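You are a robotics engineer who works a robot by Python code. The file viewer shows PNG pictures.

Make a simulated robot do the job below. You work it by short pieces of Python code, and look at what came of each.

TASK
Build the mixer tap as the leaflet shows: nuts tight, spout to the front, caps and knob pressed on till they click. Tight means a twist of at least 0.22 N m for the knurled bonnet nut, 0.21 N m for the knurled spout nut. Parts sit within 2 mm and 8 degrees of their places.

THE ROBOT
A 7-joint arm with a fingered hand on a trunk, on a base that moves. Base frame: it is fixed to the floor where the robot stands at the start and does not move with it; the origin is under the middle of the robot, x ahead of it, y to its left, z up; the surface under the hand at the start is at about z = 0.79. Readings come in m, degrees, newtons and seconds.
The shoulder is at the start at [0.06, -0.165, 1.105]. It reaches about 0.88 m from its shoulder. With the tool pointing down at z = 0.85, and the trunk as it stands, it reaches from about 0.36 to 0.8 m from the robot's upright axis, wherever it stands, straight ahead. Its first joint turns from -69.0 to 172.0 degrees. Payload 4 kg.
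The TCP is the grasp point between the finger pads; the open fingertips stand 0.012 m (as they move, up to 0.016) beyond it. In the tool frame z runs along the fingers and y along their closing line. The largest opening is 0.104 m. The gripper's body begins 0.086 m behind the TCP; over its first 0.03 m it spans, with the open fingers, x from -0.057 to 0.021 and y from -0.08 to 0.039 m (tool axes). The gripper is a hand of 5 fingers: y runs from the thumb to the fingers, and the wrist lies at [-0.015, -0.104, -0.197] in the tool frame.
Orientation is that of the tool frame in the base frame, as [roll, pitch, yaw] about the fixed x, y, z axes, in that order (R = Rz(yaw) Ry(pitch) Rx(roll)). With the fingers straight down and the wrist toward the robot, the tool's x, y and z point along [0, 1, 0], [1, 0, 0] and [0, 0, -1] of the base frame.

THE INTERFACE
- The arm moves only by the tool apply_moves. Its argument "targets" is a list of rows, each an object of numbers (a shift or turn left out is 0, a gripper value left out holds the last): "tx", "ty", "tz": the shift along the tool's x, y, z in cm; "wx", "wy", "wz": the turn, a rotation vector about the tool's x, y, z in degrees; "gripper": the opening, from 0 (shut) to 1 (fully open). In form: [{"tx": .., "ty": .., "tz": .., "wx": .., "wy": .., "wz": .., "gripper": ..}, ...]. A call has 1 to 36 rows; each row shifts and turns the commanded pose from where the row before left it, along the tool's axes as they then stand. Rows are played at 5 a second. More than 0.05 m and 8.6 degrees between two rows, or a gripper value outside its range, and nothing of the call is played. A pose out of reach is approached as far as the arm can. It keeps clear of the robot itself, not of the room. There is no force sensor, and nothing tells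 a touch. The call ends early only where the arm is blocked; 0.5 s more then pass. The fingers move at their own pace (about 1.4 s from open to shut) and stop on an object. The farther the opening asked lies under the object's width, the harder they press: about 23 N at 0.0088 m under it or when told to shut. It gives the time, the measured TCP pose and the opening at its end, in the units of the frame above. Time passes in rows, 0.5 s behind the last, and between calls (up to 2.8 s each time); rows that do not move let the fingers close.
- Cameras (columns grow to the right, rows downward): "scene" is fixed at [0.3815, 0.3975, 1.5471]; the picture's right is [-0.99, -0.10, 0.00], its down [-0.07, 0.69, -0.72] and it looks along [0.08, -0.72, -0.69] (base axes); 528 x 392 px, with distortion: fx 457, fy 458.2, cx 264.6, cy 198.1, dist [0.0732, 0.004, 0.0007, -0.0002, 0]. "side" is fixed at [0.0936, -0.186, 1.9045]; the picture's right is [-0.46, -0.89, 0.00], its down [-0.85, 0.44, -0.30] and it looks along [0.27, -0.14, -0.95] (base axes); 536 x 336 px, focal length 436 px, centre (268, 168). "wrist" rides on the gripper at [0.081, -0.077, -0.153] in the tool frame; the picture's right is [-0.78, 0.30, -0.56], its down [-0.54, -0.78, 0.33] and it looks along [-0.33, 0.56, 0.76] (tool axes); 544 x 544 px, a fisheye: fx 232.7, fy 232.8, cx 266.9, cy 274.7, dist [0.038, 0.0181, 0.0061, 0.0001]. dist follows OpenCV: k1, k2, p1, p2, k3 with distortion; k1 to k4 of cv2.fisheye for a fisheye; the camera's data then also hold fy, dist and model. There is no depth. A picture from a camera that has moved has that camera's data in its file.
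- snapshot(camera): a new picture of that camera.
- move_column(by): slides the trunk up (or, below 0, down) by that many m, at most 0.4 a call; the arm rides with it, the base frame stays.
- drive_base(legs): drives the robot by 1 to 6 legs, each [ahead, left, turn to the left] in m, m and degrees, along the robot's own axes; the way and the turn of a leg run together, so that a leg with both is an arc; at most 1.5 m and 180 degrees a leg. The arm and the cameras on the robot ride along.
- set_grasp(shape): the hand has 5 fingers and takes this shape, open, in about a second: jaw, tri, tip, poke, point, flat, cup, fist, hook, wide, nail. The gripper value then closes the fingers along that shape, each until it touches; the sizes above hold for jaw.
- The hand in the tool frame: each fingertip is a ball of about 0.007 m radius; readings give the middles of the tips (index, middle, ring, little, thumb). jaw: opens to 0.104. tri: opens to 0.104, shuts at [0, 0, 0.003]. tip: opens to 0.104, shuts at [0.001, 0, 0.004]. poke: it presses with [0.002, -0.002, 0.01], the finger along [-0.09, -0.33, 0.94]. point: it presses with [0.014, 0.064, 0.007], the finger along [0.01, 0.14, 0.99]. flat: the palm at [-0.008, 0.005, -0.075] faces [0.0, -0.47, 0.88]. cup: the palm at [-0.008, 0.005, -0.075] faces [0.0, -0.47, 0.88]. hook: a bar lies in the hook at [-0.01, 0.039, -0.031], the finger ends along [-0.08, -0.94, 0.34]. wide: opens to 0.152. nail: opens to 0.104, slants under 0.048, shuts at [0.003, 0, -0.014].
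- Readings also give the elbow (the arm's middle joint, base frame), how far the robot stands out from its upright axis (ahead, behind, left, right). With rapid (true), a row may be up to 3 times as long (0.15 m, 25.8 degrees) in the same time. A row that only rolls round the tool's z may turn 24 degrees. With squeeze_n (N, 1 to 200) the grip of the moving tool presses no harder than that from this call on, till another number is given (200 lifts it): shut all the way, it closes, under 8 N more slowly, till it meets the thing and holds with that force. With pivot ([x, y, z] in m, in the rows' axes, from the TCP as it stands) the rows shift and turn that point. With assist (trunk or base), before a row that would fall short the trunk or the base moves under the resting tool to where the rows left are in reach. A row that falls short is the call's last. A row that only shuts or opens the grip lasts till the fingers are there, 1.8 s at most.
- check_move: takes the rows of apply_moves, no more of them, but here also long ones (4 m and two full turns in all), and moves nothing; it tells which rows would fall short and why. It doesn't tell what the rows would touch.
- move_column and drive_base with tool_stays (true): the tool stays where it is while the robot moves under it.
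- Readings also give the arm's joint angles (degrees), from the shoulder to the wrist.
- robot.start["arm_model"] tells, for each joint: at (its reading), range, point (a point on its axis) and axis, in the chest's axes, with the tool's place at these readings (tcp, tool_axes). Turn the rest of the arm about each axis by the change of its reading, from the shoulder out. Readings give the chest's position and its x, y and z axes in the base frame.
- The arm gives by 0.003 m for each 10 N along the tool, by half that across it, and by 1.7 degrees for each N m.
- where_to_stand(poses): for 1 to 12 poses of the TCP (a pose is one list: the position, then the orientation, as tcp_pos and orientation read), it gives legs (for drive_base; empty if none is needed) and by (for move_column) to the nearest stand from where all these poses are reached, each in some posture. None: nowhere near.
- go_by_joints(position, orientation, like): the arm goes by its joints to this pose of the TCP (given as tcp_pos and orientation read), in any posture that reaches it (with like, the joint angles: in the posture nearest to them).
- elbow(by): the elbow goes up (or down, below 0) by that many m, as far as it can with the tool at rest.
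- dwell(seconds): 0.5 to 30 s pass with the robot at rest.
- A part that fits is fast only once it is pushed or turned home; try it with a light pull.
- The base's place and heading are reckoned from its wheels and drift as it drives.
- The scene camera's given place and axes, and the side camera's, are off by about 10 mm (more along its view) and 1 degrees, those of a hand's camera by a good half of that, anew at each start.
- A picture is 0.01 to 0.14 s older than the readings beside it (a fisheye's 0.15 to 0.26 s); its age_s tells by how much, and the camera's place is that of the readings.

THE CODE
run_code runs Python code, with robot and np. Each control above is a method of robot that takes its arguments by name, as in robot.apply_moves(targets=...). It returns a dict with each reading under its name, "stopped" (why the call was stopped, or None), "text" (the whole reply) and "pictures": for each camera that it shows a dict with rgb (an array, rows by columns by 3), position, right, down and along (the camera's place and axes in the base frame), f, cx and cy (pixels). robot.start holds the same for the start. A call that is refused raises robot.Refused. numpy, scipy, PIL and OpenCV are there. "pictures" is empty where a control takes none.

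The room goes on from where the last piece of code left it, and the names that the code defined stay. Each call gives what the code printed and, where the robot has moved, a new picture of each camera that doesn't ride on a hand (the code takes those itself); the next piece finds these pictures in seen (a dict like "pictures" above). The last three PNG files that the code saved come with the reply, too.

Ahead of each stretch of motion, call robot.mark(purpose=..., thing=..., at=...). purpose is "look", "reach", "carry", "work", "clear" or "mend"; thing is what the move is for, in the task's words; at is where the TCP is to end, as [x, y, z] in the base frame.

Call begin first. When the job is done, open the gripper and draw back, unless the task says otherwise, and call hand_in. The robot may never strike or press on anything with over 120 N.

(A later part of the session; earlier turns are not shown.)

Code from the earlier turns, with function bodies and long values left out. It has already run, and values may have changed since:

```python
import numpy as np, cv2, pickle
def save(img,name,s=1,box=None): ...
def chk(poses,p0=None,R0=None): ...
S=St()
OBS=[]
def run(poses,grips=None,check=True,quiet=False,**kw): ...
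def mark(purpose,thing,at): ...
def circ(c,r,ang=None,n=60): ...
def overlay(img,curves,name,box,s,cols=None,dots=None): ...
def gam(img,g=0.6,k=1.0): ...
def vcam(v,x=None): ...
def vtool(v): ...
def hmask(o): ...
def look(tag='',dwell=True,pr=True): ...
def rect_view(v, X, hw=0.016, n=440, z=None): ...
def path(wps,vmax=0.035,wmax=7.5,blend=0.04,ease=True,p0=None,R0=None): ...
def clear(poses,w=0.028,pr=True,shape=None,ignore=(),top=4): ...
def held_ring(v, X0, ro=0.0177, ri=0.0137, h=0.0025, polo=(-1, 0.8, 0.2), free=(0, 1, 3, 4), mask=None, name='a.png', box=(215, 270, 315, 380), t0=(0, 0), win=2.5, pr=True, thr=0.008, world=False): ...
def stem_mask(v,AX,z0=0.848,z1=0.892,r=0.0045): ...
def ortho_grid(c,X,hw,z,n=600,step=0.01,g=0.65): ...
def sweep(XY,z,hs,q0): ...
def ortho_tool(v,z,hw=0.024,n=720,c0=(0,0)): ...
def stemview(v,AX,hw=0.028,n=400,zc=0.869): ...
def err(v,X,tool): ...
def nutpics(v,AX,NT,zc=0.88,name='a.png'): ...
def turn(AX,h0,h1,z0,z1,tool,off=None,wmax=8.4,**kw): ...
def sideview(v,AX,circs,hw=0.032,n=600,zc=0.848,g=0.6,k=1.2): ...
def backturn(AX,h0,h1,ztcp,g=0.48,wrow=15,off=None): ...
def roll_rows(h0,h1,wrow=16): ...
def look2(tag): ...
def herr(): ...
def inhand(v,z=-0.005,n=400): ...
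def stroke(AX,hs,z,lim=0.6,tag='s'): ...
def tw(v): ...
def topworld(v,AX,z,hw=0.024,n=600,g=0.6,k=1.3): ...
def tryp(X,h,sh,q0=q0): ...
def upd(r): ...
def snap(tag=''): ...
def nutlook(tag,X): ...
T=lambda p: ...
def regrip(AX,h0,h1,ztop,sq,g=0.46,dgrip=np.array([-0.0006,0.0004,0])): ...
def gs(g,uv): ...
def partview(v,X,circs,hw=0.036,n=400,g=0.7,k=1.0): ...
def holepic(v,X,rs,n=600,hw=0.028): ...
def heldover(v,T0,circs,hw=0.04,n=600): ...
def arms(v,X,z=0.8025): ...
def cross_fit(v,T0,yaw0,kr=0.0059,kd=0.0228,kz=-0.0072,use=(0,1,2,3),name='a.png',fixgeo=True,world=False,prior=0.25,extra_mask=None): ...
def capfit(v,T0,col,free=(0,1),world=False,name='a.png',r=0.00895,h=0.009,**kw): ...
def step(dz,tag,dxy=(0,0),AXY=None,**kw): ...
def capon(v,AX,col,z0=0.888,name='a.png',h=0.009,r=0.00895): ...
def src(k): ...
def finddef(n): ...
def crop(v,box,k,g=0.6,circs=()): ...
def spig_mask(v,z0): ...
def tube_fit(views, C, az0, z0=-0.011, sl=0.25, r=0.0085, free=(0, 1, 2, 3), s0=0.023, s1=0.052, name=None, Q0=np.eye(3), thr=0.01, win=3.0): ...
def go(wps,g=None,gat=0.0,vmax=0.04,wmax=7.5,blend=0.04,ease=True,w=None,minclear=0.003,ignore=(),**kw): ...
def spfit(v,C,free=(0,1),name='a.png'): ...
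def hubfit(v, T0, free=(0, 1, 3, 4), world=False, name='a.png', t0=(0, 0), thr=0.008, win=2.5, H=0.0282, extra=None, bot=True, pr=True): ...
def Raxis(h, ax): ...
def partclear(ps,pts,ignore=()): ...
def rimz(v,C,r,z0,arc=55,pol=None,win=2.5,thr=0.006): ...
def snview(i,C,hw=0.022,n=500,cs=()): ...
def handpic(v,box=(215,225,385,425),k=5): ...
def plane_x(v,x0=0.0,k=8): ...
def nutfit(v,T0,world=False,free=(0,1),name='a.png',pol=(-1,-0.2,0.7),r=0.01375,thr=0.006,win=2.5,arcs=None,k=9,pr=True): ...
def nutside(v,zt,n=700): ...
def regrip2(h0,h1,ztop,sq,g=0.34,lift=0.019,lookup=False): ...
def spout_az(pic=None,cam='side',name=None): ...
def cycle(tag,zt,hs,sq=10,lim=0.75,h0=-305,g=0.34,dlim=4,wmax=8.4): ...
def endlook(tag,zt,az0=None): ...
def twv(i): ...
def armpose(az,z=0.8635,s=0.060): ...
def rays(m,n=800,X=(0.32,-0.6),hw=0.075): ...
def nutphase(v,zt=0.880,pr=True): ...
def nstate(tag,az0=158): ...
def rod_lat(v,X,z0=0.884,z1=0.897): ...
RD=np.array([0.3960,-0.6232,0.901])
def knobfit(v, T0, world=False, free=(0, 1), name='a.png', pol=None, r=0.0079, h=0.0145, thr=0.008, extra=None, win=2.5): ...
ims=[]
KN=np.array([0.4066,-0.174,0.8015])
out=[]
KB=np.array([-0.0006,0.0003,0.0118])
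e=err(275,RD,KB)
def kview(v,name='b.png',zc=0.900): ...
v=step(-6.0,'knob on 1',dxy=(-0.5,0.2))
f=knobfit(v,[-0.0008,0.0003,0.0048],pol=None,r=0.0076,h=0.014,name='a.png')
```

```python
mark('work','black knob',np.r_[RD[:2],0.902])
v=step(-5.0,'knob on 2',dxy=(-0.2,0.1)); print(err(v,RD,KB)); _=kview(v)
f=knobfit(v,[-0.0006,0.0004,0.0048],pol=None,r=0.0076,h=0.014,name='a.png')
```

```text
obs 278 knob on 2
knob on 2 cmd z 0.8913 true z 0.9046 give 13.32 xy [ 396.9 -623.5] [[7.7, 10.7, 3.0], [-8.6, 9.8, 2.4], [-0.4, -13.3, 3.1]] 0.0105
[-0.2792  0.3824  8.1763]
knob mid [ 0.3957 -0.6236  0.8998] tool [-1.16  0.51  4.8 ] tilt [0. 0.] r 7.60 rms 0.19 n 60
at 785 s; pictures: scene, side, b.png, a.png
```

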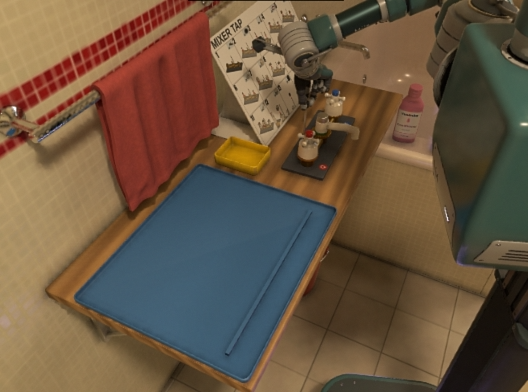

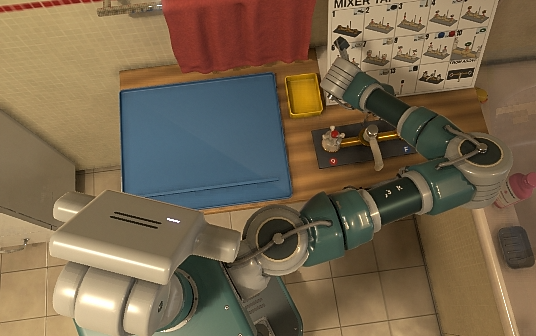

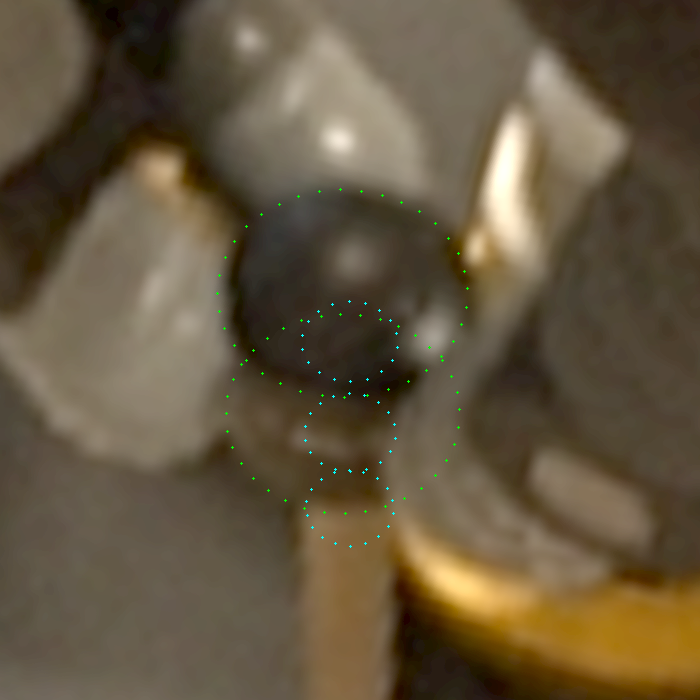

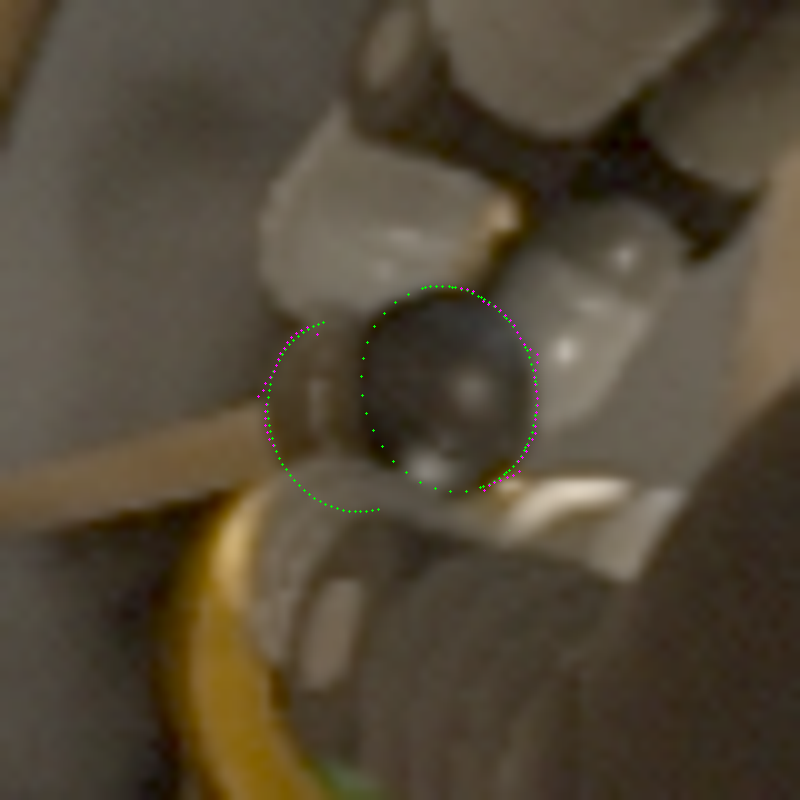

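```python
for i in range(195,246):
    o=OBS[i]; t=o.get('tag')
    if t and ('cap' in t or 'press' in t or 'pull' in t or 'blue' in t or 'red' in t):
        p,Rv=vtool(i); print(i,t,(p*1000).round(1),'cmd',np.round(o.get('cmd',o.get('cp',[0,0,0]))[2]*1000,1) if ('cmd' in o or 'cp' in o) else '',np.round(o['tips'][[0,1,4]]*1000,1).tolist())
print(OBS[-1].keys())
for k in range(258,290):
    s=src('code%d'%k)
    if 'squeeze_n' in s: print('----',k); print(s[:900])
```

```text
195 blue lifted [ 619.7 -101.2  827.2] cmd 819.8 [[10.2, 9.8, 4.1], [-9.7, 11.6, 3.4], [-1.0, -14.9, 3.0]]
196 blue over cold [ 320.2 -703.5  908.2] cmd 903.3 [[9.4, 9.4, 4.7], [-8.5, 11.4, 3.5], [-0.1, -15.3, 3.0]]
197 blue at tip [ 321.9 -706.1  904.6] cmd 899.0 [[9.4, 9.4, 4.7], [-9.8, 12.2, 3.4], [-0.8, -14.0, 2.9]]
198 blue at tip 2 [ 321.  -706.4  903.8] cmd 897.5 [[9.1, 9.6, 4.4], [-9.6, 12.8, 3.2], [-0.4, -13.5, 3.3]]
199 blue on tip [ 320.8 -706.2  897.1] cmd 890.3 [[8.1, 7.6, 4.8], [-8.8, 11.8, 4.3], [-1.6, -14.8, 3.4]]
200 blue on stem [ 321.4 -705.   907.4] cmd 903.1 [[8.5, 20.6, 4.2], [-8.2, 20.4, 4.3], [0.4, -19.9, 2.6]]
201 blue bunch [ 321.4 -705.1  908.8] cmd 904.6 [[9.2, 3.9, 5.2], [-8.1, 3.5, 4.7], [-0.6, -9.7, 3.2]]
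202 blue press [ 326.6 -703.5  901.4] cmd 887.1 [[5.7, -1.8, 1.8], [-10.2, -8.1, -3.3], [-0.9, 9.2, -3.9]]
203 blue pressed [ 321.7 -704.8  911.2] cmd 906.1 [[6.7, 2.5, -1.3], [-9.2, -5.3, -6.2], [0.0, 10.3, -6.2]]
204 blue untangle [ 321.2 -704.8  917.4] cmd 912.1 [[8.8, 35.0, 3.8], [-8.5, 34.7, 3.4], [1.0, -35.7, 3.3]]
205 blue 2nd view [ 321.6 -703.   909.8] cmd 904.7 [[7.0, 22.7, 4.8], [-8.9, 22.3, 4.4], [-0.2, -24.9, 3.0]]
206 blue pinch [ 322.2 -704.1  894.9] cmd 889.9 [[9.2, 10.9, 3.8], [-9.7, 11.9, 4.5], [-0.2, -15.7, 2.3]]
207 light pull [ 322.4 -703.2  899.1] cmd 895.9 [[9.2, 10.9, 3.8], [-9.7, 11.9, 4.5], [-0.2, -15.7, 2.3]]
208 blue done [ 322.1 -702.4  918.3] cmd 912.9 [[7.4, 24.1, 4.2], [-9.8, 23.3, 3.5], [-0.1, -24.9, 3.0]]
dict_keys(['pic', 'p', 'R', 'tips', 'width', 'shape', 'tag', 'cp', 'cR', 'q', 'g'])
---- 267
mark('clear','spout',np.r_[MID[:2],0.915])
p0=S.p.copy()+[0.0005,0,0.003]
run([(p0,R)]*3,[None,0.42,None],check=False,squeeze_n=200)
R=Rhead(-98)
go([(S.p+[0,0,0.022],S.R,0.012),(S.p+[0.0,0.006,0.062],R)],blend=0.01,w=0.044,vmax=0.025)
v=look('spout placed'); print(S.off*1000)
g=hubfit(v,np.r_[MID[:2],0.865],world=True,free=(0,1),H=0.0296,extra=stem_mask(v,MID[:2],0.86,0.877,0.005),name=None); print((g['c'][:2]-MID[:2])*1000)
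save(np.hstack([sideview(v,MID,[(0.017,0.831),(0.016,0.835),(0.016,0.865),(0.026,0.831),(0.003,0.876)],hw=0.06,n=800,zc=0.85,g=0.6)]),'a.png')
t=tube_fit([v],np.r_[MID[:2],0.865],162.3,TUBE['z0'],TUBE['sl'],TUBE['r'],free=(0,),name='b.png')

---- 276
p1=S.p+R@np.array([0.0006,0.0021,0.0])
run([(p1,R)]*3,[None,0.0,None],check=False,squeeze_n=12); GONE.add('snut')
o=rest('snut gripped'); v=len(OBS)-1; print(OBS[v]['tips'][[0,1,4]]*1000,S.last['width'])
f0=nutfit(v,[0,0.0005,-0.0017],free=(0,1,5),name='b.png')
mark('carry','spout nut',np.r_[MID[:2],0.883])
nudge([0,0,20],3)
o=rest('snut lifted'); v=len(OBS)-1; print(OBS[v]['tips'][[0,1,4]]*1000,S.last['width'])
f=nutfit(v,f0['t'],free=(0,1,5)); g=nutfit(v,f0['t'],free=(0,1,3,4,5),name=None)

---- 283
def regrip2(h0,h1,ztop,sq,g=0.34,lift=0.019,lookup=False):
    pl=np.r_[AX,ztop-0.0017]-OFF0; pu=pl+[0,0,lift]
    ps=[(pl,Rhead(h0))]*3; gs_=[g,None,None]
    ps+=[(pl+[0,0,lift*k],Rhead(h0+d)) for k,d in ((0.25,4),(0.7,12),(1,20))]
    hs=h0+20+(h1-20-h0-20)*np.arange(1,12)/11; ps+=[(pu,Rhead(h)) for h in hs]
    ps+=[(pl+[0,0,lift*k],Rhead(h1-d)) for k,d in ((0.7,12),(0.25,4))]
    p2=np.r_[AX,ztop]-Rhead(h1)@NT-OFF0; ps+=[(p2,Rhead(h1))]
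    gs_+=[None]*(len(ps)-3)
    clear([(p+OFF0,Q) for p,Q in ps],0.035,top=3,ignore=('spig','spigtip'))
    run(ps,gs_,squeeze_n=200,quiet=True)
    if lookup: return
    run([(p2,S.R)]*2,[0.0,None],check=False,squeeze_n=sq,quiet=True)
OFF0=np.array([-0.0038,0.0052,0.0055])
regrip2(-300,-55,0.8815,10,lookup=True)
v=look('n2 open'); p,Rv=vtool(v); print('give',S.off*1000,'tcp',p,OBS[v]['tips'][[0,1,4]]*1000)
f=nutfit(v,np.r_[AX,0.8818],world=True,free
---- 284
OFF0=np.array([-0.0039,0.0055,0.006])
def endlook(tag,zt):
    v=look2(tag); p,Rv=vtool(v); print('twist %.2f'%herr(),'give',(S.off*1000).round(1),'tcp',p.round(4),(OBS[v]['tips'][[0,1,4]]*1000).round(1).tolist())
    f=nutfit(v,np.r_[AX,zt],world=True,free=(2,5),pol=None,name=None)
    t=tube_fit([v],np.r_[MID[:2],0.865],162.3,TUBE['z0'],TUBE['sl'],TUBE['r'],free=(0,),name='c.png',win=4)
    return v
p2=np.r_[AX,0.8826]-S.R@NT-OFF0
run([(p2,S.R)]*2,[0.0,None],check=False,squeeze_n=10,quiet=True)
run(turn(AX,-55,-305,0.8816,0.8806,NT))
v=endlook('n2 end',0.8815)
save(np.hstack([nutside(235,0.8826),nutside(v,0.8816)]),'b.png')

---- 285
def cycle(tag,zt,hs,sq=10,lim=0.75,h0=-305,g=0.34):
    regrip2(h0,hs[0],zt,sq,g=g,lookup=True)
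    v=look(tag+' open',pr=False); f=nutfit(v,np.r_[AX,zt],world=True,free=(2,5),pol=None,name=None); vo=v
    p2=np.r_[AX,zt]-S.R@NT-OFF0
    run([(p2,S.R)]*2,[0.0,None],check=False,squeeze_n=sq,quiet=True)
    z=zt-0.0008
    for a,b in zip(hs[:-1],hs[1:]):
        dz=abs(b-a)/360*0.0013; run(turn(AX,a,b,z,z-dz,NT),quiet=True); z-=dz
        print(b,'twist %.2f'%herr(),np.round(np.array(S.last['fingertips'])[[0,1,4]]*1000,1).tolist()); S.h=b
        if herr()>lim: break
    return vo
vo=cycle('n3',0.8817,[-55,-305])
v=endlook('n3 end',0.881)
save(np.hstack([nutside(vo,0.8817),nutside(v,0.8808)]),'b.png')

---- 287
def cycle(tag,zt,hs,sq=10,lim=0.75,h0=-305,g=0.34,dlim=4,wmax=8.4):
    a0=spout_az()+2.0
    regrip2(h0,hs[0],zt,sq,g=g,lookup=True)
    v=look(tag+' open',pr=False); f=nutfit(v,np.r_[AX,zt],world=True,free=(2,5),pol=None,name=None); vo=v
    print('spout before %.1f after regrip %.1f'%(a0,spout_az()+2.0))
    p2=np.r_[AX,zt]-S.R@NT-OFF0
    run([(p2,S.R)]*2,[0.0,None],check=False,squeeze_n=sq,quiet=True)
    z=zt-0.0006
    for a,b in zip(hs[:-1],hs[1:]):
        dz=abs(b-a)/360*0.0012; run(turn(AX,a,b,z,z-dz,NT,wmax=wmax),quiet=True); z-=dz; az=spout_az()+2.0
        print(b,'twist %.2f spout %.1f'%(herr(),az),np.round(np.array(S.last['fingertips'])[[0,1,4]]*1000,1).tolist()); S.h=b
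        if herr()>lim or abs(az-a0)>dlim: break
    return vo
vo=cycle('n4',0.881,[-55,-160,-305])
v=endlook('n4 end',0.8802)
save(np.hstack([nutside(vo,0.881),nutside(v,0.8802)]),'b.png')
at 785 s; pictures: none, as the robot has not moved
```

```python
for i in range(170,196):
    o=OBS[i]; t=o.get('tag'); p,Rv=vtool(i); print(i,t,(p*1000).round(1),'cmd',np.round(o['cp'][2]*1000,1),'give %.1f'%((p[2]-o['cp'][2])*1000),o['shape'],o['g'],o['width'],np.round(o['tips'][[0,1,4]]*1000,1).tolist())
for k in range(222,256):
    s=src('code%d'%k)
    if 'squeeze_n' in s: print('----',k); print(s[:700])
```

```text
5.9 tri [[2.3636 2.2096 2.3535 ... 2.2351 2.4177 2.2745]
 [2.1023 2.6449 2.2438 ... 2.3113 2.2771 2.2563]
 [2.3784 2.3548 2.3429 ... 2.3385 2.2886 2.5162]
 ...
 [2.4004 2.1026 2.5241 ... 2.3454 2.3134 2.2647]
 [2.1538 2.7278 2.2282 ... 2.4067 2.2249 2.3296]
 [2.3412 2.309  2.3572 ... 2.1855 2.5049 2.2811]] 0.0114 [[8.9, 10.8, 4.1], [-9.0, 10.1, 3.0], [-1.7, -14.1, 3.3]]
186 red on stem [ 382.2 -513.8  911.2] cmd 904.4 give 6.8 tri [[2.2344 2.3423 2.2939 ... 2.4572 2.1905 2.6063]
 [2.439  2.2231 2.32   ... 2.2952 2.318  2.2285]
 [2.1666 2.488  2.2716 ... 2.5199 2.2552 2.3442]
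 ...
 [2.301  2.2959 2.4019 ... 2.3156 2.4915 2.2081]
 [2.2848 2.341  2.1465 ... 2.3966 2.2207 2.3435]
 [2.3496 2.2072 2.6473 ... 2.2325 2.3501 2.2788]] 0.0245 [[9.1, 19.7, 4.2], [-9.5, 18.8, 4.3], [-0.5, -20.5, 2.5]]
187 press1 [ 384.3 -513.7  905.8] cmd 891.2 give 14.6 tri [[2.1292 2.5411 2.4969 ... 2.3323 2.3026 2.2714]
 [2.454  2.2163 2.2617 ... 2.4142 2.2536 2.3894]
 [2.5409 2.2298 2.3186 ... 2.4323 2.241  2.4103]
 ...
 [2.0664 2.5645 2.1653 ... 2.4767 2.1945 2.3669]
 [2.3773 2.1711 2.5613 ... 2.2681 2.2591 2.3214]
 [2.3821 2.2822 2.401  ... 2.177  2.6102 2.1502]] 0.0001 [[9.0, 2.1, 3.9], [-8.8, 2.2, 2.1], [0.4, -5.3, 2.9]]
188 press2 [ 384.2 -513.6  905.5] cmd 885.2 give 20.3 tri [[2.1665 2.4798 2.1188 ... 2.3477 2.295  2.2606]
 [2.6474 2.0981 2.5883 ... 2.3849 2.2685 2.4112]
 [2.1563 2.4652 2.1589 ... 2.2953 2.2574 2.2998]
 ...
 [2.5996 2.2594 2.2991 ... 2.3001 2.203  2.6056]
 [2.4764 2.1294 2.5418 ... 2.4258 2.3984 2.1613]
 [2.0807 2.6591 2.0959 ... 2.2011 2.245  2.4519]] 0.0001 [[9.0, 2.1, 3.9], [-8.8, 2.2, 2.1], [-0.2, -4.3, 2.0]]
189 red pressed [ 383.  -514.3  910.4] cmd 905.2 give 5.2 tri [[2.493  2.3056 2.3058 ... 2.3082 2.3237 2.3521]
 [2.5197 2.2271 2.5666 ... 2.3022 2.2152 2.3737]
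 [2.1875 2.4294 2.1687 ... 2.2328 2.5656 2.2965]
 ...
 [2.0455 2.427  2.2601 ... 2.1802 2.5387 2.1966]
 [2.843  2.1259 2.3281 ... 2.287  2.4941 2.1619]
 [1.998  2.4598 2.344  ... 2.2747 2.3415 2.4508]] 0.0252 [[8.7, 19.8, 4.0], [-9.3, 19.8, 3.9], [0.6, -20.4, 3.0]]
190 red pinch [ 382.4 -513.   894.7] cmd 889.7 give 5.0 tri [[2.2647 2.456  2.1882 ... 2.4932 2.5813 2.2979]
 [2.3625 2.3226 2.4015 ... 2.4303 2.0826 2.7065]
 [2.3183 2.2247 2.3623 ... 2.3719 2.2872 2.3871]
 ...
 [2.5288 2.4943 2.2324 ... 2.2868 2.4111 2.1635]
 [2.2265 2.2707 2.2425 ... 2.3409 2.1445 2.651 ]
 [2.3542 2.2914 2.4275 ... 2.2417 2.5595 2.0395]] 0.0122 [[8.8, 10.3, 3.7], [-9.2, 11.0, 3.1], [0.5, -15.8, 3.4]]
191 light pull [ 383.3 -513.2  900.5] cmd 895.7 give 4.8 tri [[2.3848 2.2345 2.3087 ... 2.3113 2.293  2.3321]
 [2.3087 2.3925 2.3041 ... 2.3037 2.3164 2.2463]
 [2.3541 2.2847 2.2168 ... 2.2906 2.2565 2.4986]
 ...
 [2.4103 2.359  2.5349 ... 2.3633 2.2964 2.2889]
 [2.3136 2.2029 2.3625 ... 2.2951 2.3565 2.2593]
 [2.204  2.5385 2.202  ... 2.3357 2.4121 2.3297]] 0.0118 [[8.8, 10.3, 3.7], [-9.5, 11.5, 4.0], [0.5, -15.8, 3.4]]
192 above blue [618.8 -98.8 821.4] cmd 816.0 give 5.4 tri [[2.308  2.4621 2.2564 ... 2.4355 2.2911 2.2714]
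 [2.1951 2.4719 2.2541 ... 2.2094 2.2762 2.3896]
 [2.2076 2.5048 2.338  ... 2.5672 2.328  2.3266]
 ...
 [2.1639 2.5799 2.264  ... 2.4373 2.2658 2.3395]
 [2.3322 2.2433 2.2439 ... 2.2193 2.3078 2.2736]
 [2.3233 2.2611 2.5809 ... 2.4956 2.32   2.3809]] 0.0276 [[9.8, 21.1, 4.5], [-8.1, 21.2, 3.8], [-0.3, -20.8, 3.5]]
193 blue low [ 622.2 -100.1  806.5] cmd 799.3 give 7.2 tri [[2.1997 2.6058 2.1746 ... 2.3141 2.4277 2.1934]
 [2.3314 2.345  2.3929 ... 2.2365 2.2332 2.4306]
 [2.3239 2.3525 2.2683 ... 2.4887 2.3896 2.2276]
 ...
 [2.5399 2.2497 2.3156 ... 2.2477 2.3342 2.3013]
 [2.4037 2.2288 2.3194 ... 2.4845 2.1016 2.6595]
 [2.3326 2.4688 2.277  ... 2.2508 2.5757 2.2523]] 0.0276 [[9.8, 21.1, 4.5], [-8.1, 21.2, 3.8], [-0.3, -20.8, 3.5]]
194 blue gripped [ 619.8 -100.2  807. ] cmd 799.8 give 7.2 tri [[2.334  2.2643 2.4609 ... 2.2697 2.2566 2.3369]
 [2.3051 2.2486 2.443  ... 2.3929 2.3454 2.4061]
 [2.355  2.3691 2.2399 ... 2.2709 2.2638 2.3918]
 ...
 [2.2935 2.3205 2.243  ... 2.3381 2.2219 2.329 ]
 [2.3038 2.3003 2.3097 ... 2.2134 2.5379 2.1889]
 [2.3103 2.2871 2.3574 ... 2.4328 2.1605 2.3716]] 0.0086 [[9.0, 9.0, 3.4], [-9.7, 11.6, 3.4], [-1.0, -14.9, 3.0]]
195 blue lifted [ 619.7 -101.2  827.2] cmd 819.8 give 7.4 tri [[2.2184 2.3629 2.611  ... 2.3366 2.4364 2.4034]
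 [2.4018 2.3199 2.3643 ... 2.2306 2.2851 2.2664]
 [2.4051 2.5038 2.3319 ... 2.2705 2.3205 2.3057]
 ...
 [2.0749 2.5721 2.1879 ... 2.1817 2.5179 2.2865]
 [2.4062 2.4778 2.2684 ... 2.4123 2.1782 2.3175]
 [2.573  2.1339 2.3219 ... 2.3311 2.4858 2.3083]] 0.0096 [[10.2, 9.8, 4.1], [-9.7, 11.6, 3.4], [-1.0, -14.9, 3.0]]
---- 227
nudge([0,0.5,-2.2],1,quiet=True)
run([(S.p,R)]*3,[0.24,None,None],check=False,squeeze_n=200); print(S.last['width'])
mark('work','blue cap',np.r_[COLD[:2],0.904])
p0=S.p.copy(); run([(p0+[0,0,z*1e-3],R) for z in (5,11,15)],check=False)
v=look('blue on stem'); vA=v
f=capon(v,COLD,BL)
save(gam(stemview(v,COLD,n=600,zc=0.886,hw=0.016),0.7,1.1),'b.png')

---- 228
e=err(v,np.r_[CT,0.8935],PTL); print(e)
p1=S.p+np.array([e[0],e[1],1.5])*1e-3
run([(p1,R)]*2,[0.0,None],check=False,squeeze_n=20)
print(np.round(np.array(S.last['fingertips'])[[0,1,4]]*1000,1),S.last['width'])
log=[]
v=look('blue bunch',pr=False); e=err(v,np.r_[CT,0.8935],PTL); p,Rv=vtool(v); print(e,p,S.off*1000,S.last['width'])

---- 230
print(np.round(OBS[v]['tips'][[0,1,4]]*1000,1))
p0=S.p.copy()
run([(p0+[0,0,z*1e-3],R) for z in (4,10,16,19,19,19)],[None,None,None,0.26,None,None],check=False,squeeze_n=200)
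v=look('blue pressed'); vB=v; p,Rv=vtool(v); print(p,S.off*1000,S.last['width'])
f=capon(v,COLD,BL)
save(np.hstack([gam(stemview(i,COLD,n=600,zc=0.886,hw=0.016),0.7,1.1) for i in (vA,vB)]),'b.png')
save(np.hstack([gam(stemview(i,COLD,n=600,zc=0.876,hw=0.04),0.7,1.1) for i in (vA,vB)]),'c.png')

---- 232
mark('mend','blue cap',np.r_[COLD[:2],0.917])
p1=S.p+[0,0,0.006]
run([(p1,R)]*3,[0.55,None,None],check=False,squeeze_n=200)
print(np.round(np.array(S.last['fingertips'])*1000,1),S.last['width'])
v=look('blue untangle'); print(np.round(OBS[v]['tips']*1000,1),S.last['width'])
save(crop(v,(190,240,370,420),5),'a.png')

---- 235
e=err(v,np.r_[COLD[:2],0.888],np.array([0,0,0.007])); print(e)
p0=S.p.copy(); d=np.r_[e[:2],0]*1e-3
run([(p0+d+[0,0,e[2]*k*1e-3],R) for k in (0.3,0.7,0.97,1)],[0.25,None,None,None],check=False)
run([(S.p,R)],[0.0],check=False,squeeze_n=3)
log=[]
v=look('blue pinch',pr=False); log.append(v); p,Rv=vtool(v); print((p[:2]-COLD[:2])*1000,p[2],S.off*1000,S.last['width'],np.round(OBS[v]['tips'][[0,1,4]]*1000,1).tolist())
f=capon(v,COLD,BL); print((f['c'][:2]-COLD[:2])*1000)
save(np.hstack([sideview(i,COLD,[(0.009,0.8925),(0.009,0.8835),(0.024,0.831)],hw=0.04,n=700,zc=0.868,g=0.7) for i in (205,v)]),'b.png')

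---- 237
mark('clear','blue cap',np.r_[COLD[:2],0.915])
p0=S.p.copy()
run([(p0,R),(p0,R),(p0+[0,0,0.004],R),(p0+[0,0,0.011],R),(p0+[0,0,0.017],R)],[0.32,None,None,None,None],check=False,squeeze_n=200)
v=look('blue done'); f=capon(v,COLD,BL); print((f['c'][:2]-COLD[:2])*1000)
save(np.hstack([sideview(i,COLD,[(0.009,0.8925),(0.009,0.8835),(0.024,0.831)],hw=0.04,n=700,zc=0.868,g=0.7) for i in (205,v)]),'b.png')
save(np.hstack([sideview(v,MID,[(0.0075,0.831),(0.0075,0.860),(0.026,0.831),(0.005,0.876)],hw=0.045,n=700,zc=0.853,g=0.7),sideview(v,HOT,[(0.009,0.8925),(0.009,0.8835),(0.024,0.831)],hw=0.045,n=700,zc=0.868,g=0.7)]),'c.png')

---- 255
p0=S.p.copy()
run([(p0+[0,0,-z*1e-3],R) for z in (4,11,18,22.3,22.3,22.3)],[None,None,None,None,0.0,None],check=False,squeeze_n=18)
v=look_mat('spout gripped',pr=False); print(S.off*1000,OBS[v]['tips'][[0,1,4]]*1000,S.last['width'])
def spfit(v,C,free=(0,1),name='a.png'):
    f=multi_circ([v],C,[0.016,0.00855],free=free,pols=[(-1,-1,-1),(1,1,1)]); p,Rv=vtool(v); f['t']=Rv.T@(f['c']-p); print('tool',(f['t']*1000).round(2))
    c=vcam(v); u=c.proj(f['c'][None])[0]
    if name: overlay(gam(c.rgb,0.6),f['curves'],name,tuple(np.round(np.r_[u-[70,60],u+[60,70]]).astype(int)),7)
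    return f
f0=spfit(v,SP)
at 785 s; pictures: none, as the robot has not moved
```

```python
def ktop(v,name='a.png',z0=0.8998):
    f=knobfit(v,np.r_[RD[:2]+[-0.0001,-0.0002],z0],world=True,pol=None,r=0.0076,h=0.014,free=(2,),name=name); return f
for i in (277,278): _=ktop(i,None,z0=0.9034 if i==277 else 0.9)
run([(S.p,S.R)],[0.0],check=False,squeeze_n=20,quiet=True)
v=step(-5.0,'knob press 1'); print(err(v,RD,KB)); _=kview(v); f=ktop(v,z0=0.8995)
```

```text
knob mid [ 0.3959 -0.6234  0.903 ] tool [-0.91  0.51  5.24] tilt [0. 0.] r 7.60 rms 0.22 n 57
knob mid [ 0.3959 -0.6234  0.9003] tool [-1.    0.27  4.37] tilt [0. 0.] r 7.60 rms 0.15 n 59
obs 279 knob press 1
knob press 1 cmd z 0.8863 true z 0.9012 give 14.94 xy [ 397.5 -623.4] [[7.8, 8.0, 3.4], [-9.4, 7.6, 2.1], [0.8, -12.5, 1.8]] 0.0087
[-0.908   0.3581 11.5591]
knob mid [ 0.3959 -0.6234  0.9003] tool [-1.54  0.54  0.9 ] tilt [0. 0.] r 7.60 rms 0.24 n 49
at 787 s; pictures: scene, side, b.png, a.png
```

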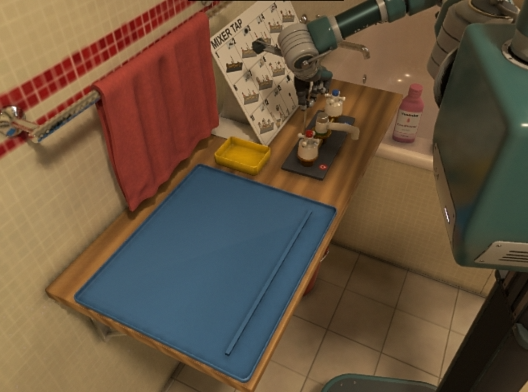

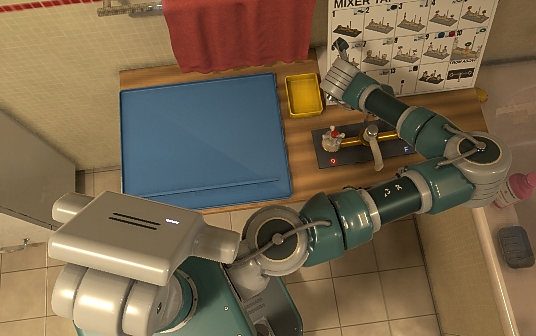

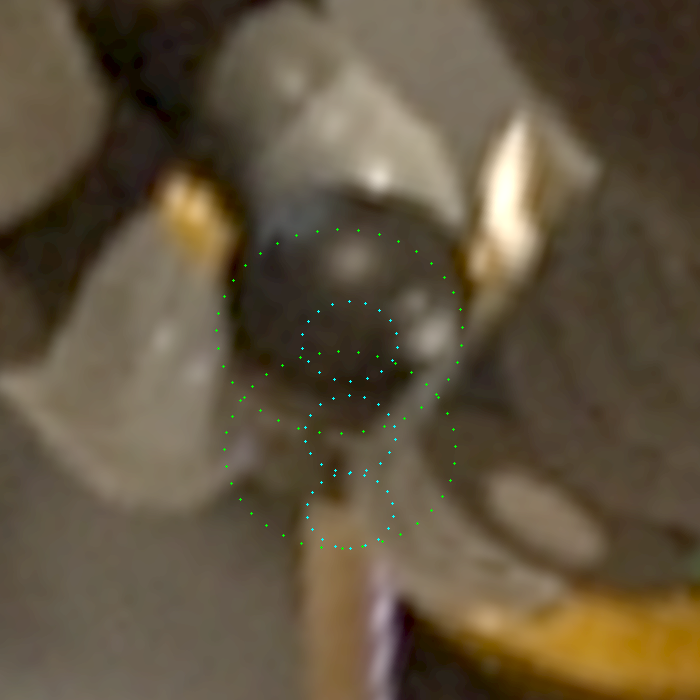

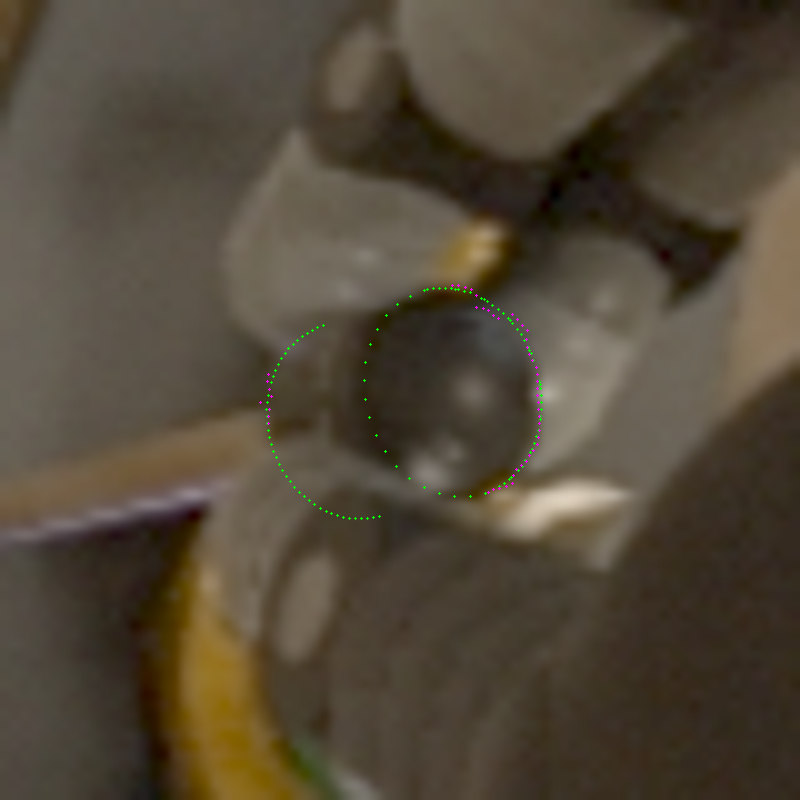

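```python
FD=np.array([-0.03,-0.22,0.975]); RP=Raxis(-111,FD); PK=np.array([0.002,-0.002,0.003])   # ball centre of the poking finger (first guess)
OFFK=np.array([-0.0052,0.0076,0.0119]); S.off=OFFK.copy()
KT=np.r_[RD[:2],0.9073]
top=KT+[0,0,0.007+0.024]-RP@PK-OFFK
p0=S.p.copy(); R=S.R
ps=[(p0+[0,0,0.002],R),(p0+[0,0,0.003],R),(p0+[0,0,0.003],R)]+path([(p0+[0,0,0.024],R,0.012),(top,RP,0.012)],p0=p0+[0,0,0.003],R0=R,blend=0.008,wmax=6)
print(len(ps),chk(ps,S.p,S.R),clear([(p+OFFK,Q) for p,Q in ps],0.03,pr=False,ignore=('rod',)))
low=KT+[0,0,0.007-0.012]-RP@PK-OFFK; print(chk([(low,RP)],S.p,S.R))
mark('work','black knob',KT+[0,0,0.01])
run(ps,[0.28]+[None]*(len(ps)-1),squeeze_n=200)
upd(robot.set_grasp(shape='poke')); print(S.last['fingertips'],S.last['width'])
v=look('poke over knob'); f=ktop(v,z0=0.9003); save(gam(vcam(v).rgb,0.7),'c.png')
save(sideview(v,RD,[(0.0076,0.9073),(0.0076,0.8933),(0.003,0.885)],hw=0.035,n=700,zc=0.915,g=0.55,k=1.1),'b.png')
```

```text
9 every row is in reach {'snut2': (0.025, 'tip1'), 'hub': (0.0335, 'tip1'), 'spigtip': (0.0354, 'tip1'), 'spig': (0.0414, 'tip1')}
every row is in reach
t 789.5 tcp [ 0.3941 -0.6251  0.9421] head -110.9 err mm [-4.7  6.1 12.4] deg [ 0.21 -0.06  0.24] w 0.0293 stop None
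[[0.0018, 0.0042, 0.004], [-0.0088, -0.0031, -0.0445], [-0.0249, -0.0069, -0.0519], [-0.0388, -0.0088, -0.056], [0.0099, 0.001, -0.0396]] 0.0
obs 280 poke over knob
view 280 n 71 med 0.05 true-read [-0.27 -0.02  0.06] [-0.03 -0.05 -0.03] true-cmd [-4.82  6.11 12.25] {}
knob mid [ 0.3959 -0.6234  0.8999] tool [ -0.08 -11.38  40.57] tilt [0. 0.] r 7.60 rms 0.31 n 87
at 792 s; pictures: scene, side, a.png, c.png, b.png
```

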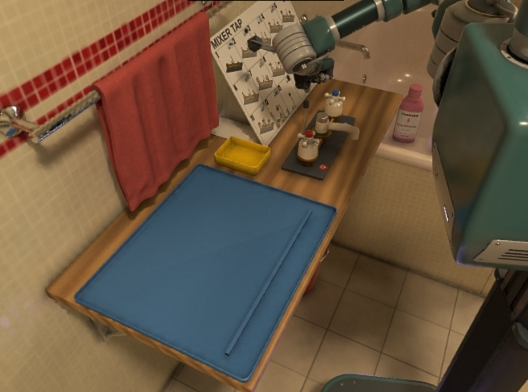

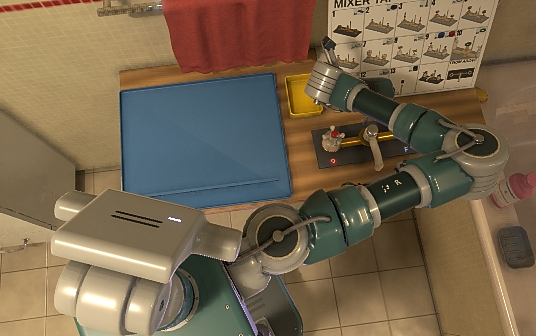

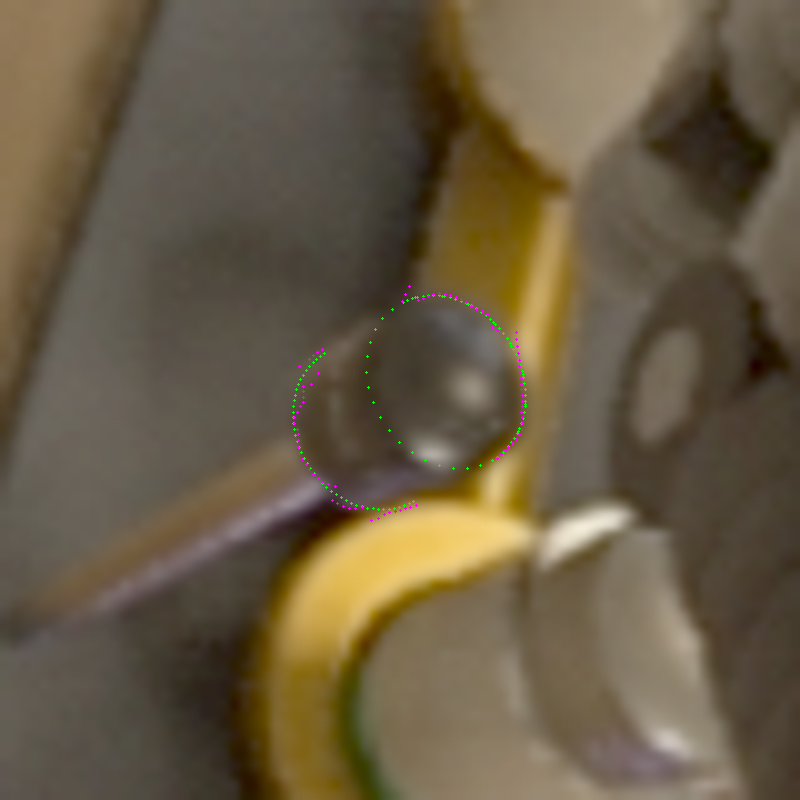

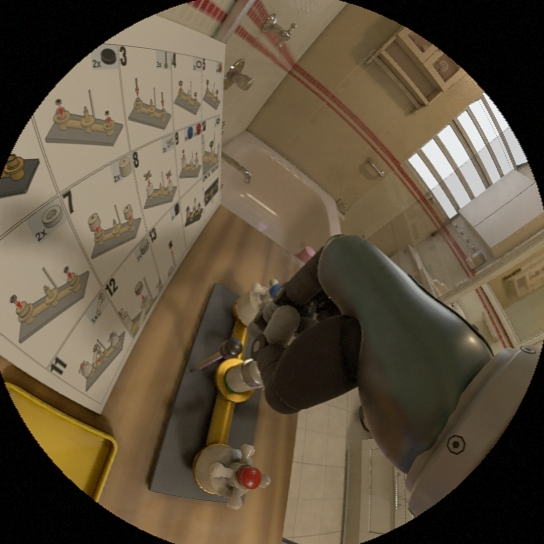

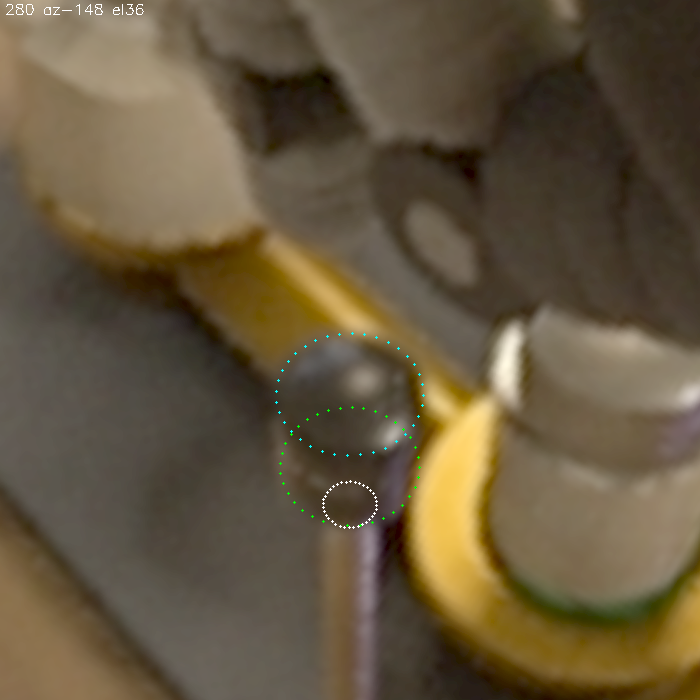

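```python
print(OBS[v]['tips']*1000); print(S.last['text'])
ims=[]
c=vcam(v); p,Rv=vtool(v); im=gam(c.rgb,0.6)
t=OBS[v]['tips'][0]; X=p+Rv@t; d=(X-c.p)/np.linalg.norm(X-c.p); a=np.cross(d,[0,0,1]); a/=np.linalg.norm(a); b=np.cross(d,a); th=np.linspace(0,2*np.pi,40)
overlay(im,[c.proj(X+0.007*(np.cos(th)[:,None]*a+np.sin(th)[:,None]*b))],'a.png',(210,260,330,380),7)
```

```text
[[  1.3  -1.    2.7]
 [ -8.9  -4.4 -46.2]
 [-25.1  -7.1 -55.1]
 [-36.5  -9.3 -61.2]
 [  6.5  -3.6 -40.9]]
t: 791.6
tcp_pos: [0.3918, -0.6245, 0.9419]
orientation: [167.5, -1.7, -20.7]
width: 0.0
shape: poke
fingertips: [[0.0013, -0.001, 0.0027], [-0.0089, -0.0044, -0.0462], [-0.0251, -0.0071, -0.0551], [-0.0365, -0.0093, -0.0612], [0.0065, -0.0036, -0.0409]]
joint angles: [93.8, 98.7, -118.1, 117.8, -138.9, 103.4, -44.2]
elbow: [0.1402, -0.5667, 1.2334]
trunk travel left (down, up): [-0.741, 0.169]
robot x, y, heading: [0.1132, -0.0676, -0.1]
stands out: [0.369, 0.24, 0.24, 0.592]
chest position: [0.1143, -0.0709, 1.244]
chest axes: [[1.0, 0.001, -0.0007], [-0.001, 1.0, 0.0042], [0.0007, -0.0042, 1.0]]
at 792 s; pictures: a.png
```

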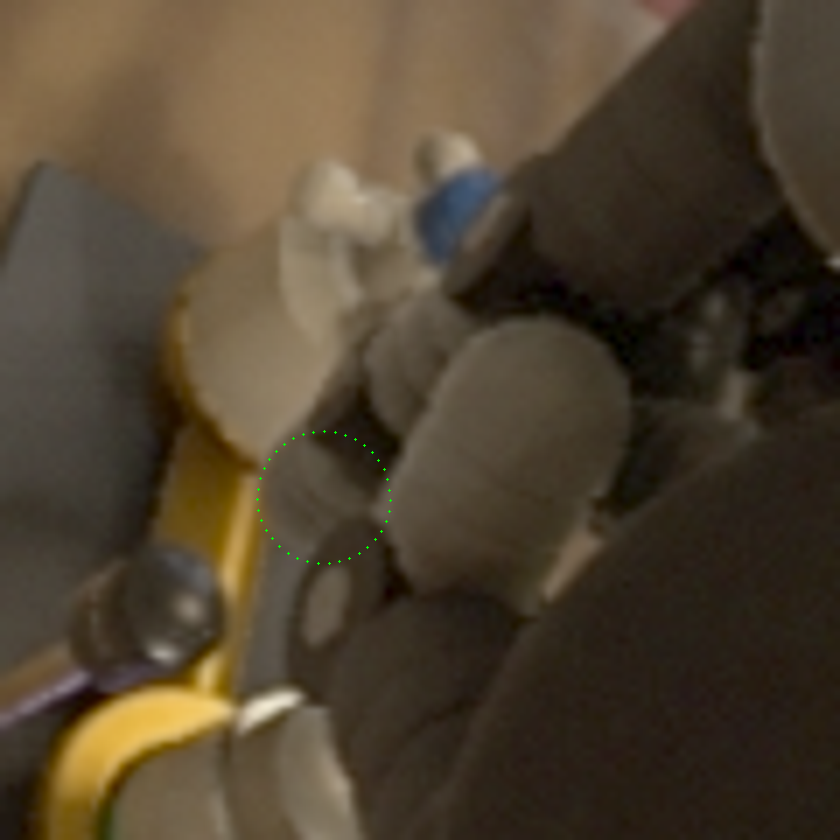

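```python
PK=np.array([0.0017,-0.0013,0.003]); KT=np.array([0.3959,-0.6233,0.9072]); BC=KT+[0,0,0.007]
e=err(v,BC,PK); print(e)
p0=S.p.copy(); d=(e+[0,0,2.0])*1e-3
run([(p0+d*[k1,k1,k],RP) for k1,k in ((0.5,0.25),(1,0.65),(1,0.92),(1,1))],quiet=True)
v=look('poke at knob'); print(err(v,BC,PK),OBS[v]['tips'][0]*1000)
def pview(v,name='b.png'):
    p,Rv=vtool(v); vc=rect_view(v,KT,0.025,700); im=np.ascontiguousarray(gam(vc.rgb,0.55,1.1))
    for z in (0,-0.014):
        for q_ in vc.proj(circ(KT+[0,0,z],0.0076,n=36)): cv2.circle(im,tuple(np.round(q_).astype(int)),1,(0,255,0),-1)
    X=p+Rv@OBS[v]['tips'][0]; c=vcam(v); d=(X-c.p)/np.linalg.norm(X-c.p); a=np.cross(d,[0,0,1]); a/=np.linalg.norm(a); b=np.cross(d,a); th=np.linspace(0,2*np.pi,40)
    for q_ in vc.proj(X+0.007*(np.cos(th)[:,None]*a+np.sin(th)[:,None]*b)): cv2.circle(im,tuple(np.round(q_).astype(int)),1,(0,255,255),-1)
    print('ball - knob top',((X-BC)*1000).round(2))
    if name: save(im,name)
    return im
_=pview(v)
```

```text
[  0.0456   1.9005 -24.6003]
obs 281 poke at knob
view 281 n 70 med 0.05 true-read [-0.41 -0.72  0.23] [-0.07 -0.07 -0.05] true-cmd [-5.32  6.6  11.43] {}
[ 0.4956 -0.4894 -1.174 ] [1.7 0.8 3.4]
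ball - knob top [-1.25 -1.51  1.24]
at 793 s; pictures: scene, side, b.png
```

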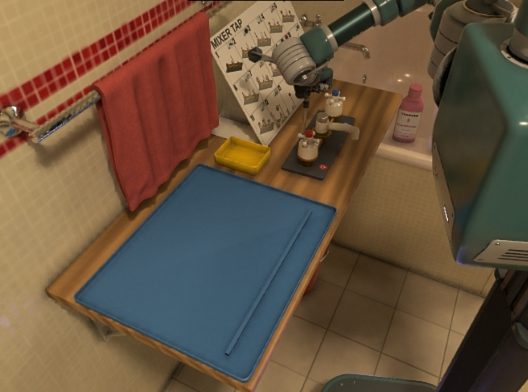

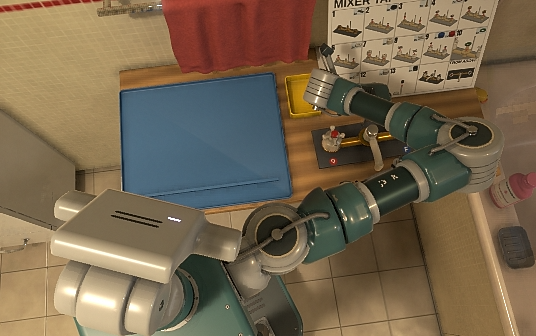

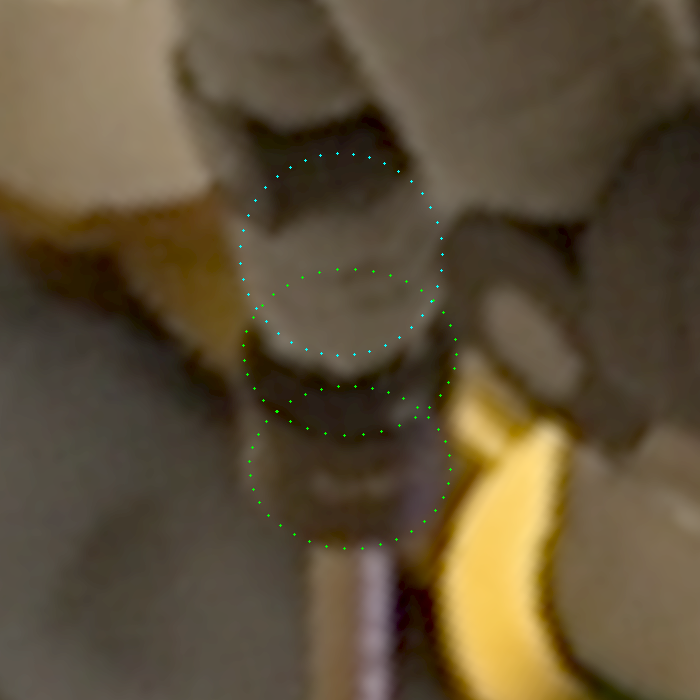

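```python
Cm=RP@np.diag([0.15,0.15,0.3])@RP.T; d=Cm@np.array([0,0,-30.]); print(d)
p0=S.p+np.array([0.1,0.6,-1.2])*1e-3; pc=p0.copy()
run([(p0,RP)]+[(p0+d*k*1e-3,RP) for k in (0.3,0.65,1.0)],quiet=True)
v=look('knob pressed'); print('give',S.off*1000-np.array([-5.3,6.6,11.6]),OBS[v]['tips'][0]*1000,S.last['orientation'])
save(np.hstack([pview(281,None),pview(v,None)]),'b.png')
```

```text
[-0.223  -0.9484 -8.7781]
obs 282 knob pressed
view 282 n 68 med 0.05 true-read [-0.18 -0.26 -0.24] [-0.14 -0.06 -0.  ] true-cmd [-5.26  6.02 20.63] {}
give [ 0.0365 -0.5841  9.0325] [1.7 0.8 3.4] [167.1, -2.2000000000000033, -20.87]
ball - knob top [-1.25 -1.51  1.24]
ball - knob top [-1.31 -2.49  0.5 ]
at 795 s; pictures: scene, side, b.png
```

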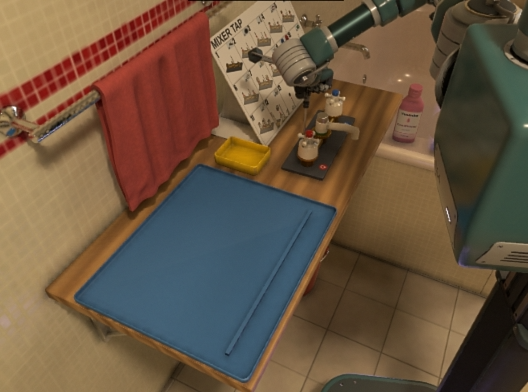

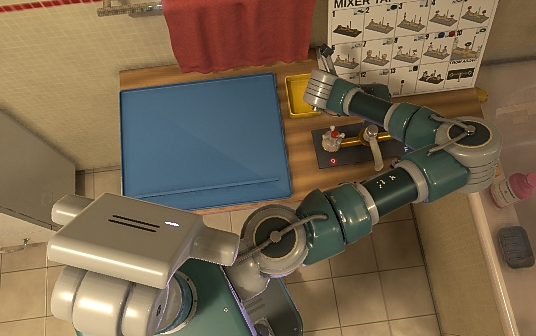

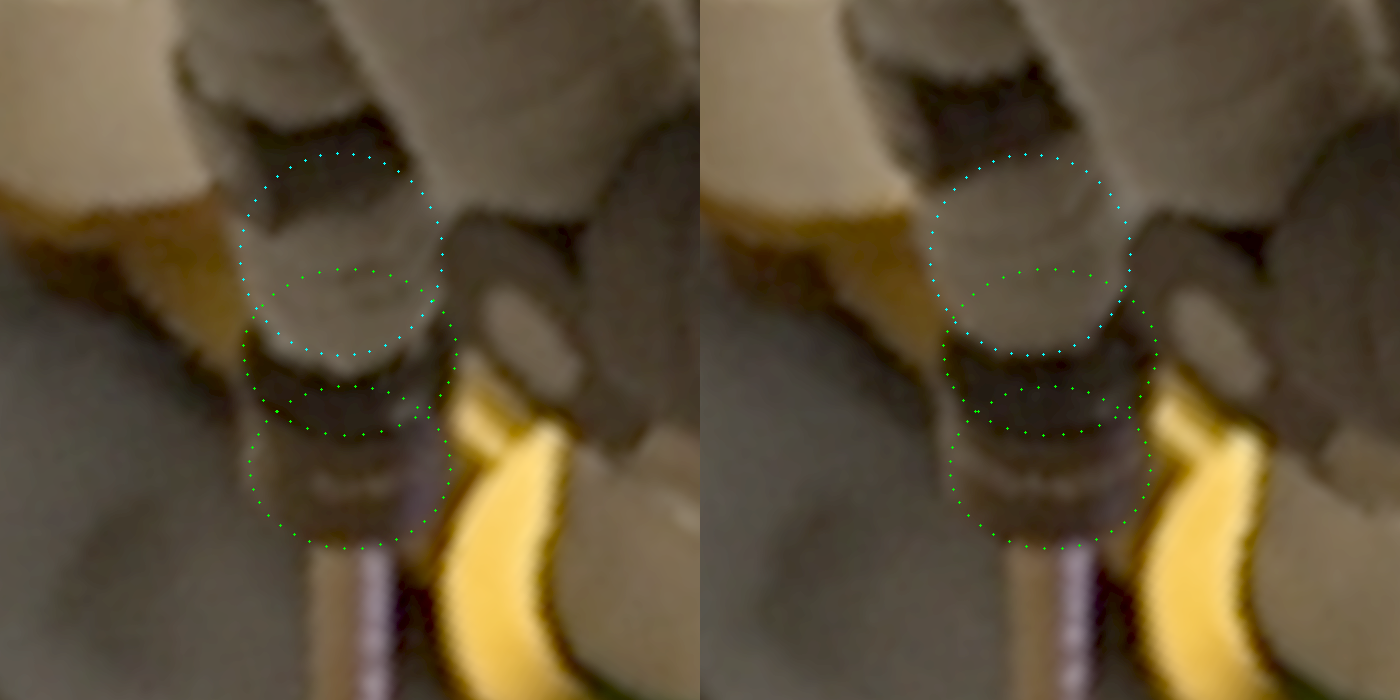

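```python
p1=S.p+np.array([0.1,0.5,-3.3])*1e-3
run([(p1,RP)],quiet=True)
v=look('knob pressed 2'); print('give',S.off*1000-np.array([-5.3,6.6,11.6]),OBS[v]['tips'][0]*1000,S.last['orientation'])
save(np.hstack([pview(282,None),pview(v,None)]),'b.png')
```

```text
obs 283 knob pressed 2
view 283 n 69 med 0.05 true-read [ 0.06  0.14 -0.17] [-0.04  0.09 -0.04] true-cmd [-5.42  5.72 23.  ] {}
give [-0.1195 -0.8817 11.3984] [1.8 1.5 3. ] [167.0, -2.5999999999999908, -20.87000000000001]
ball - knob top [-1.31 -2.49  0.5 ]
ball - knob top [-1.5  -2.87  0.12]
at 796 s; pictures: scene, side, b.png
```

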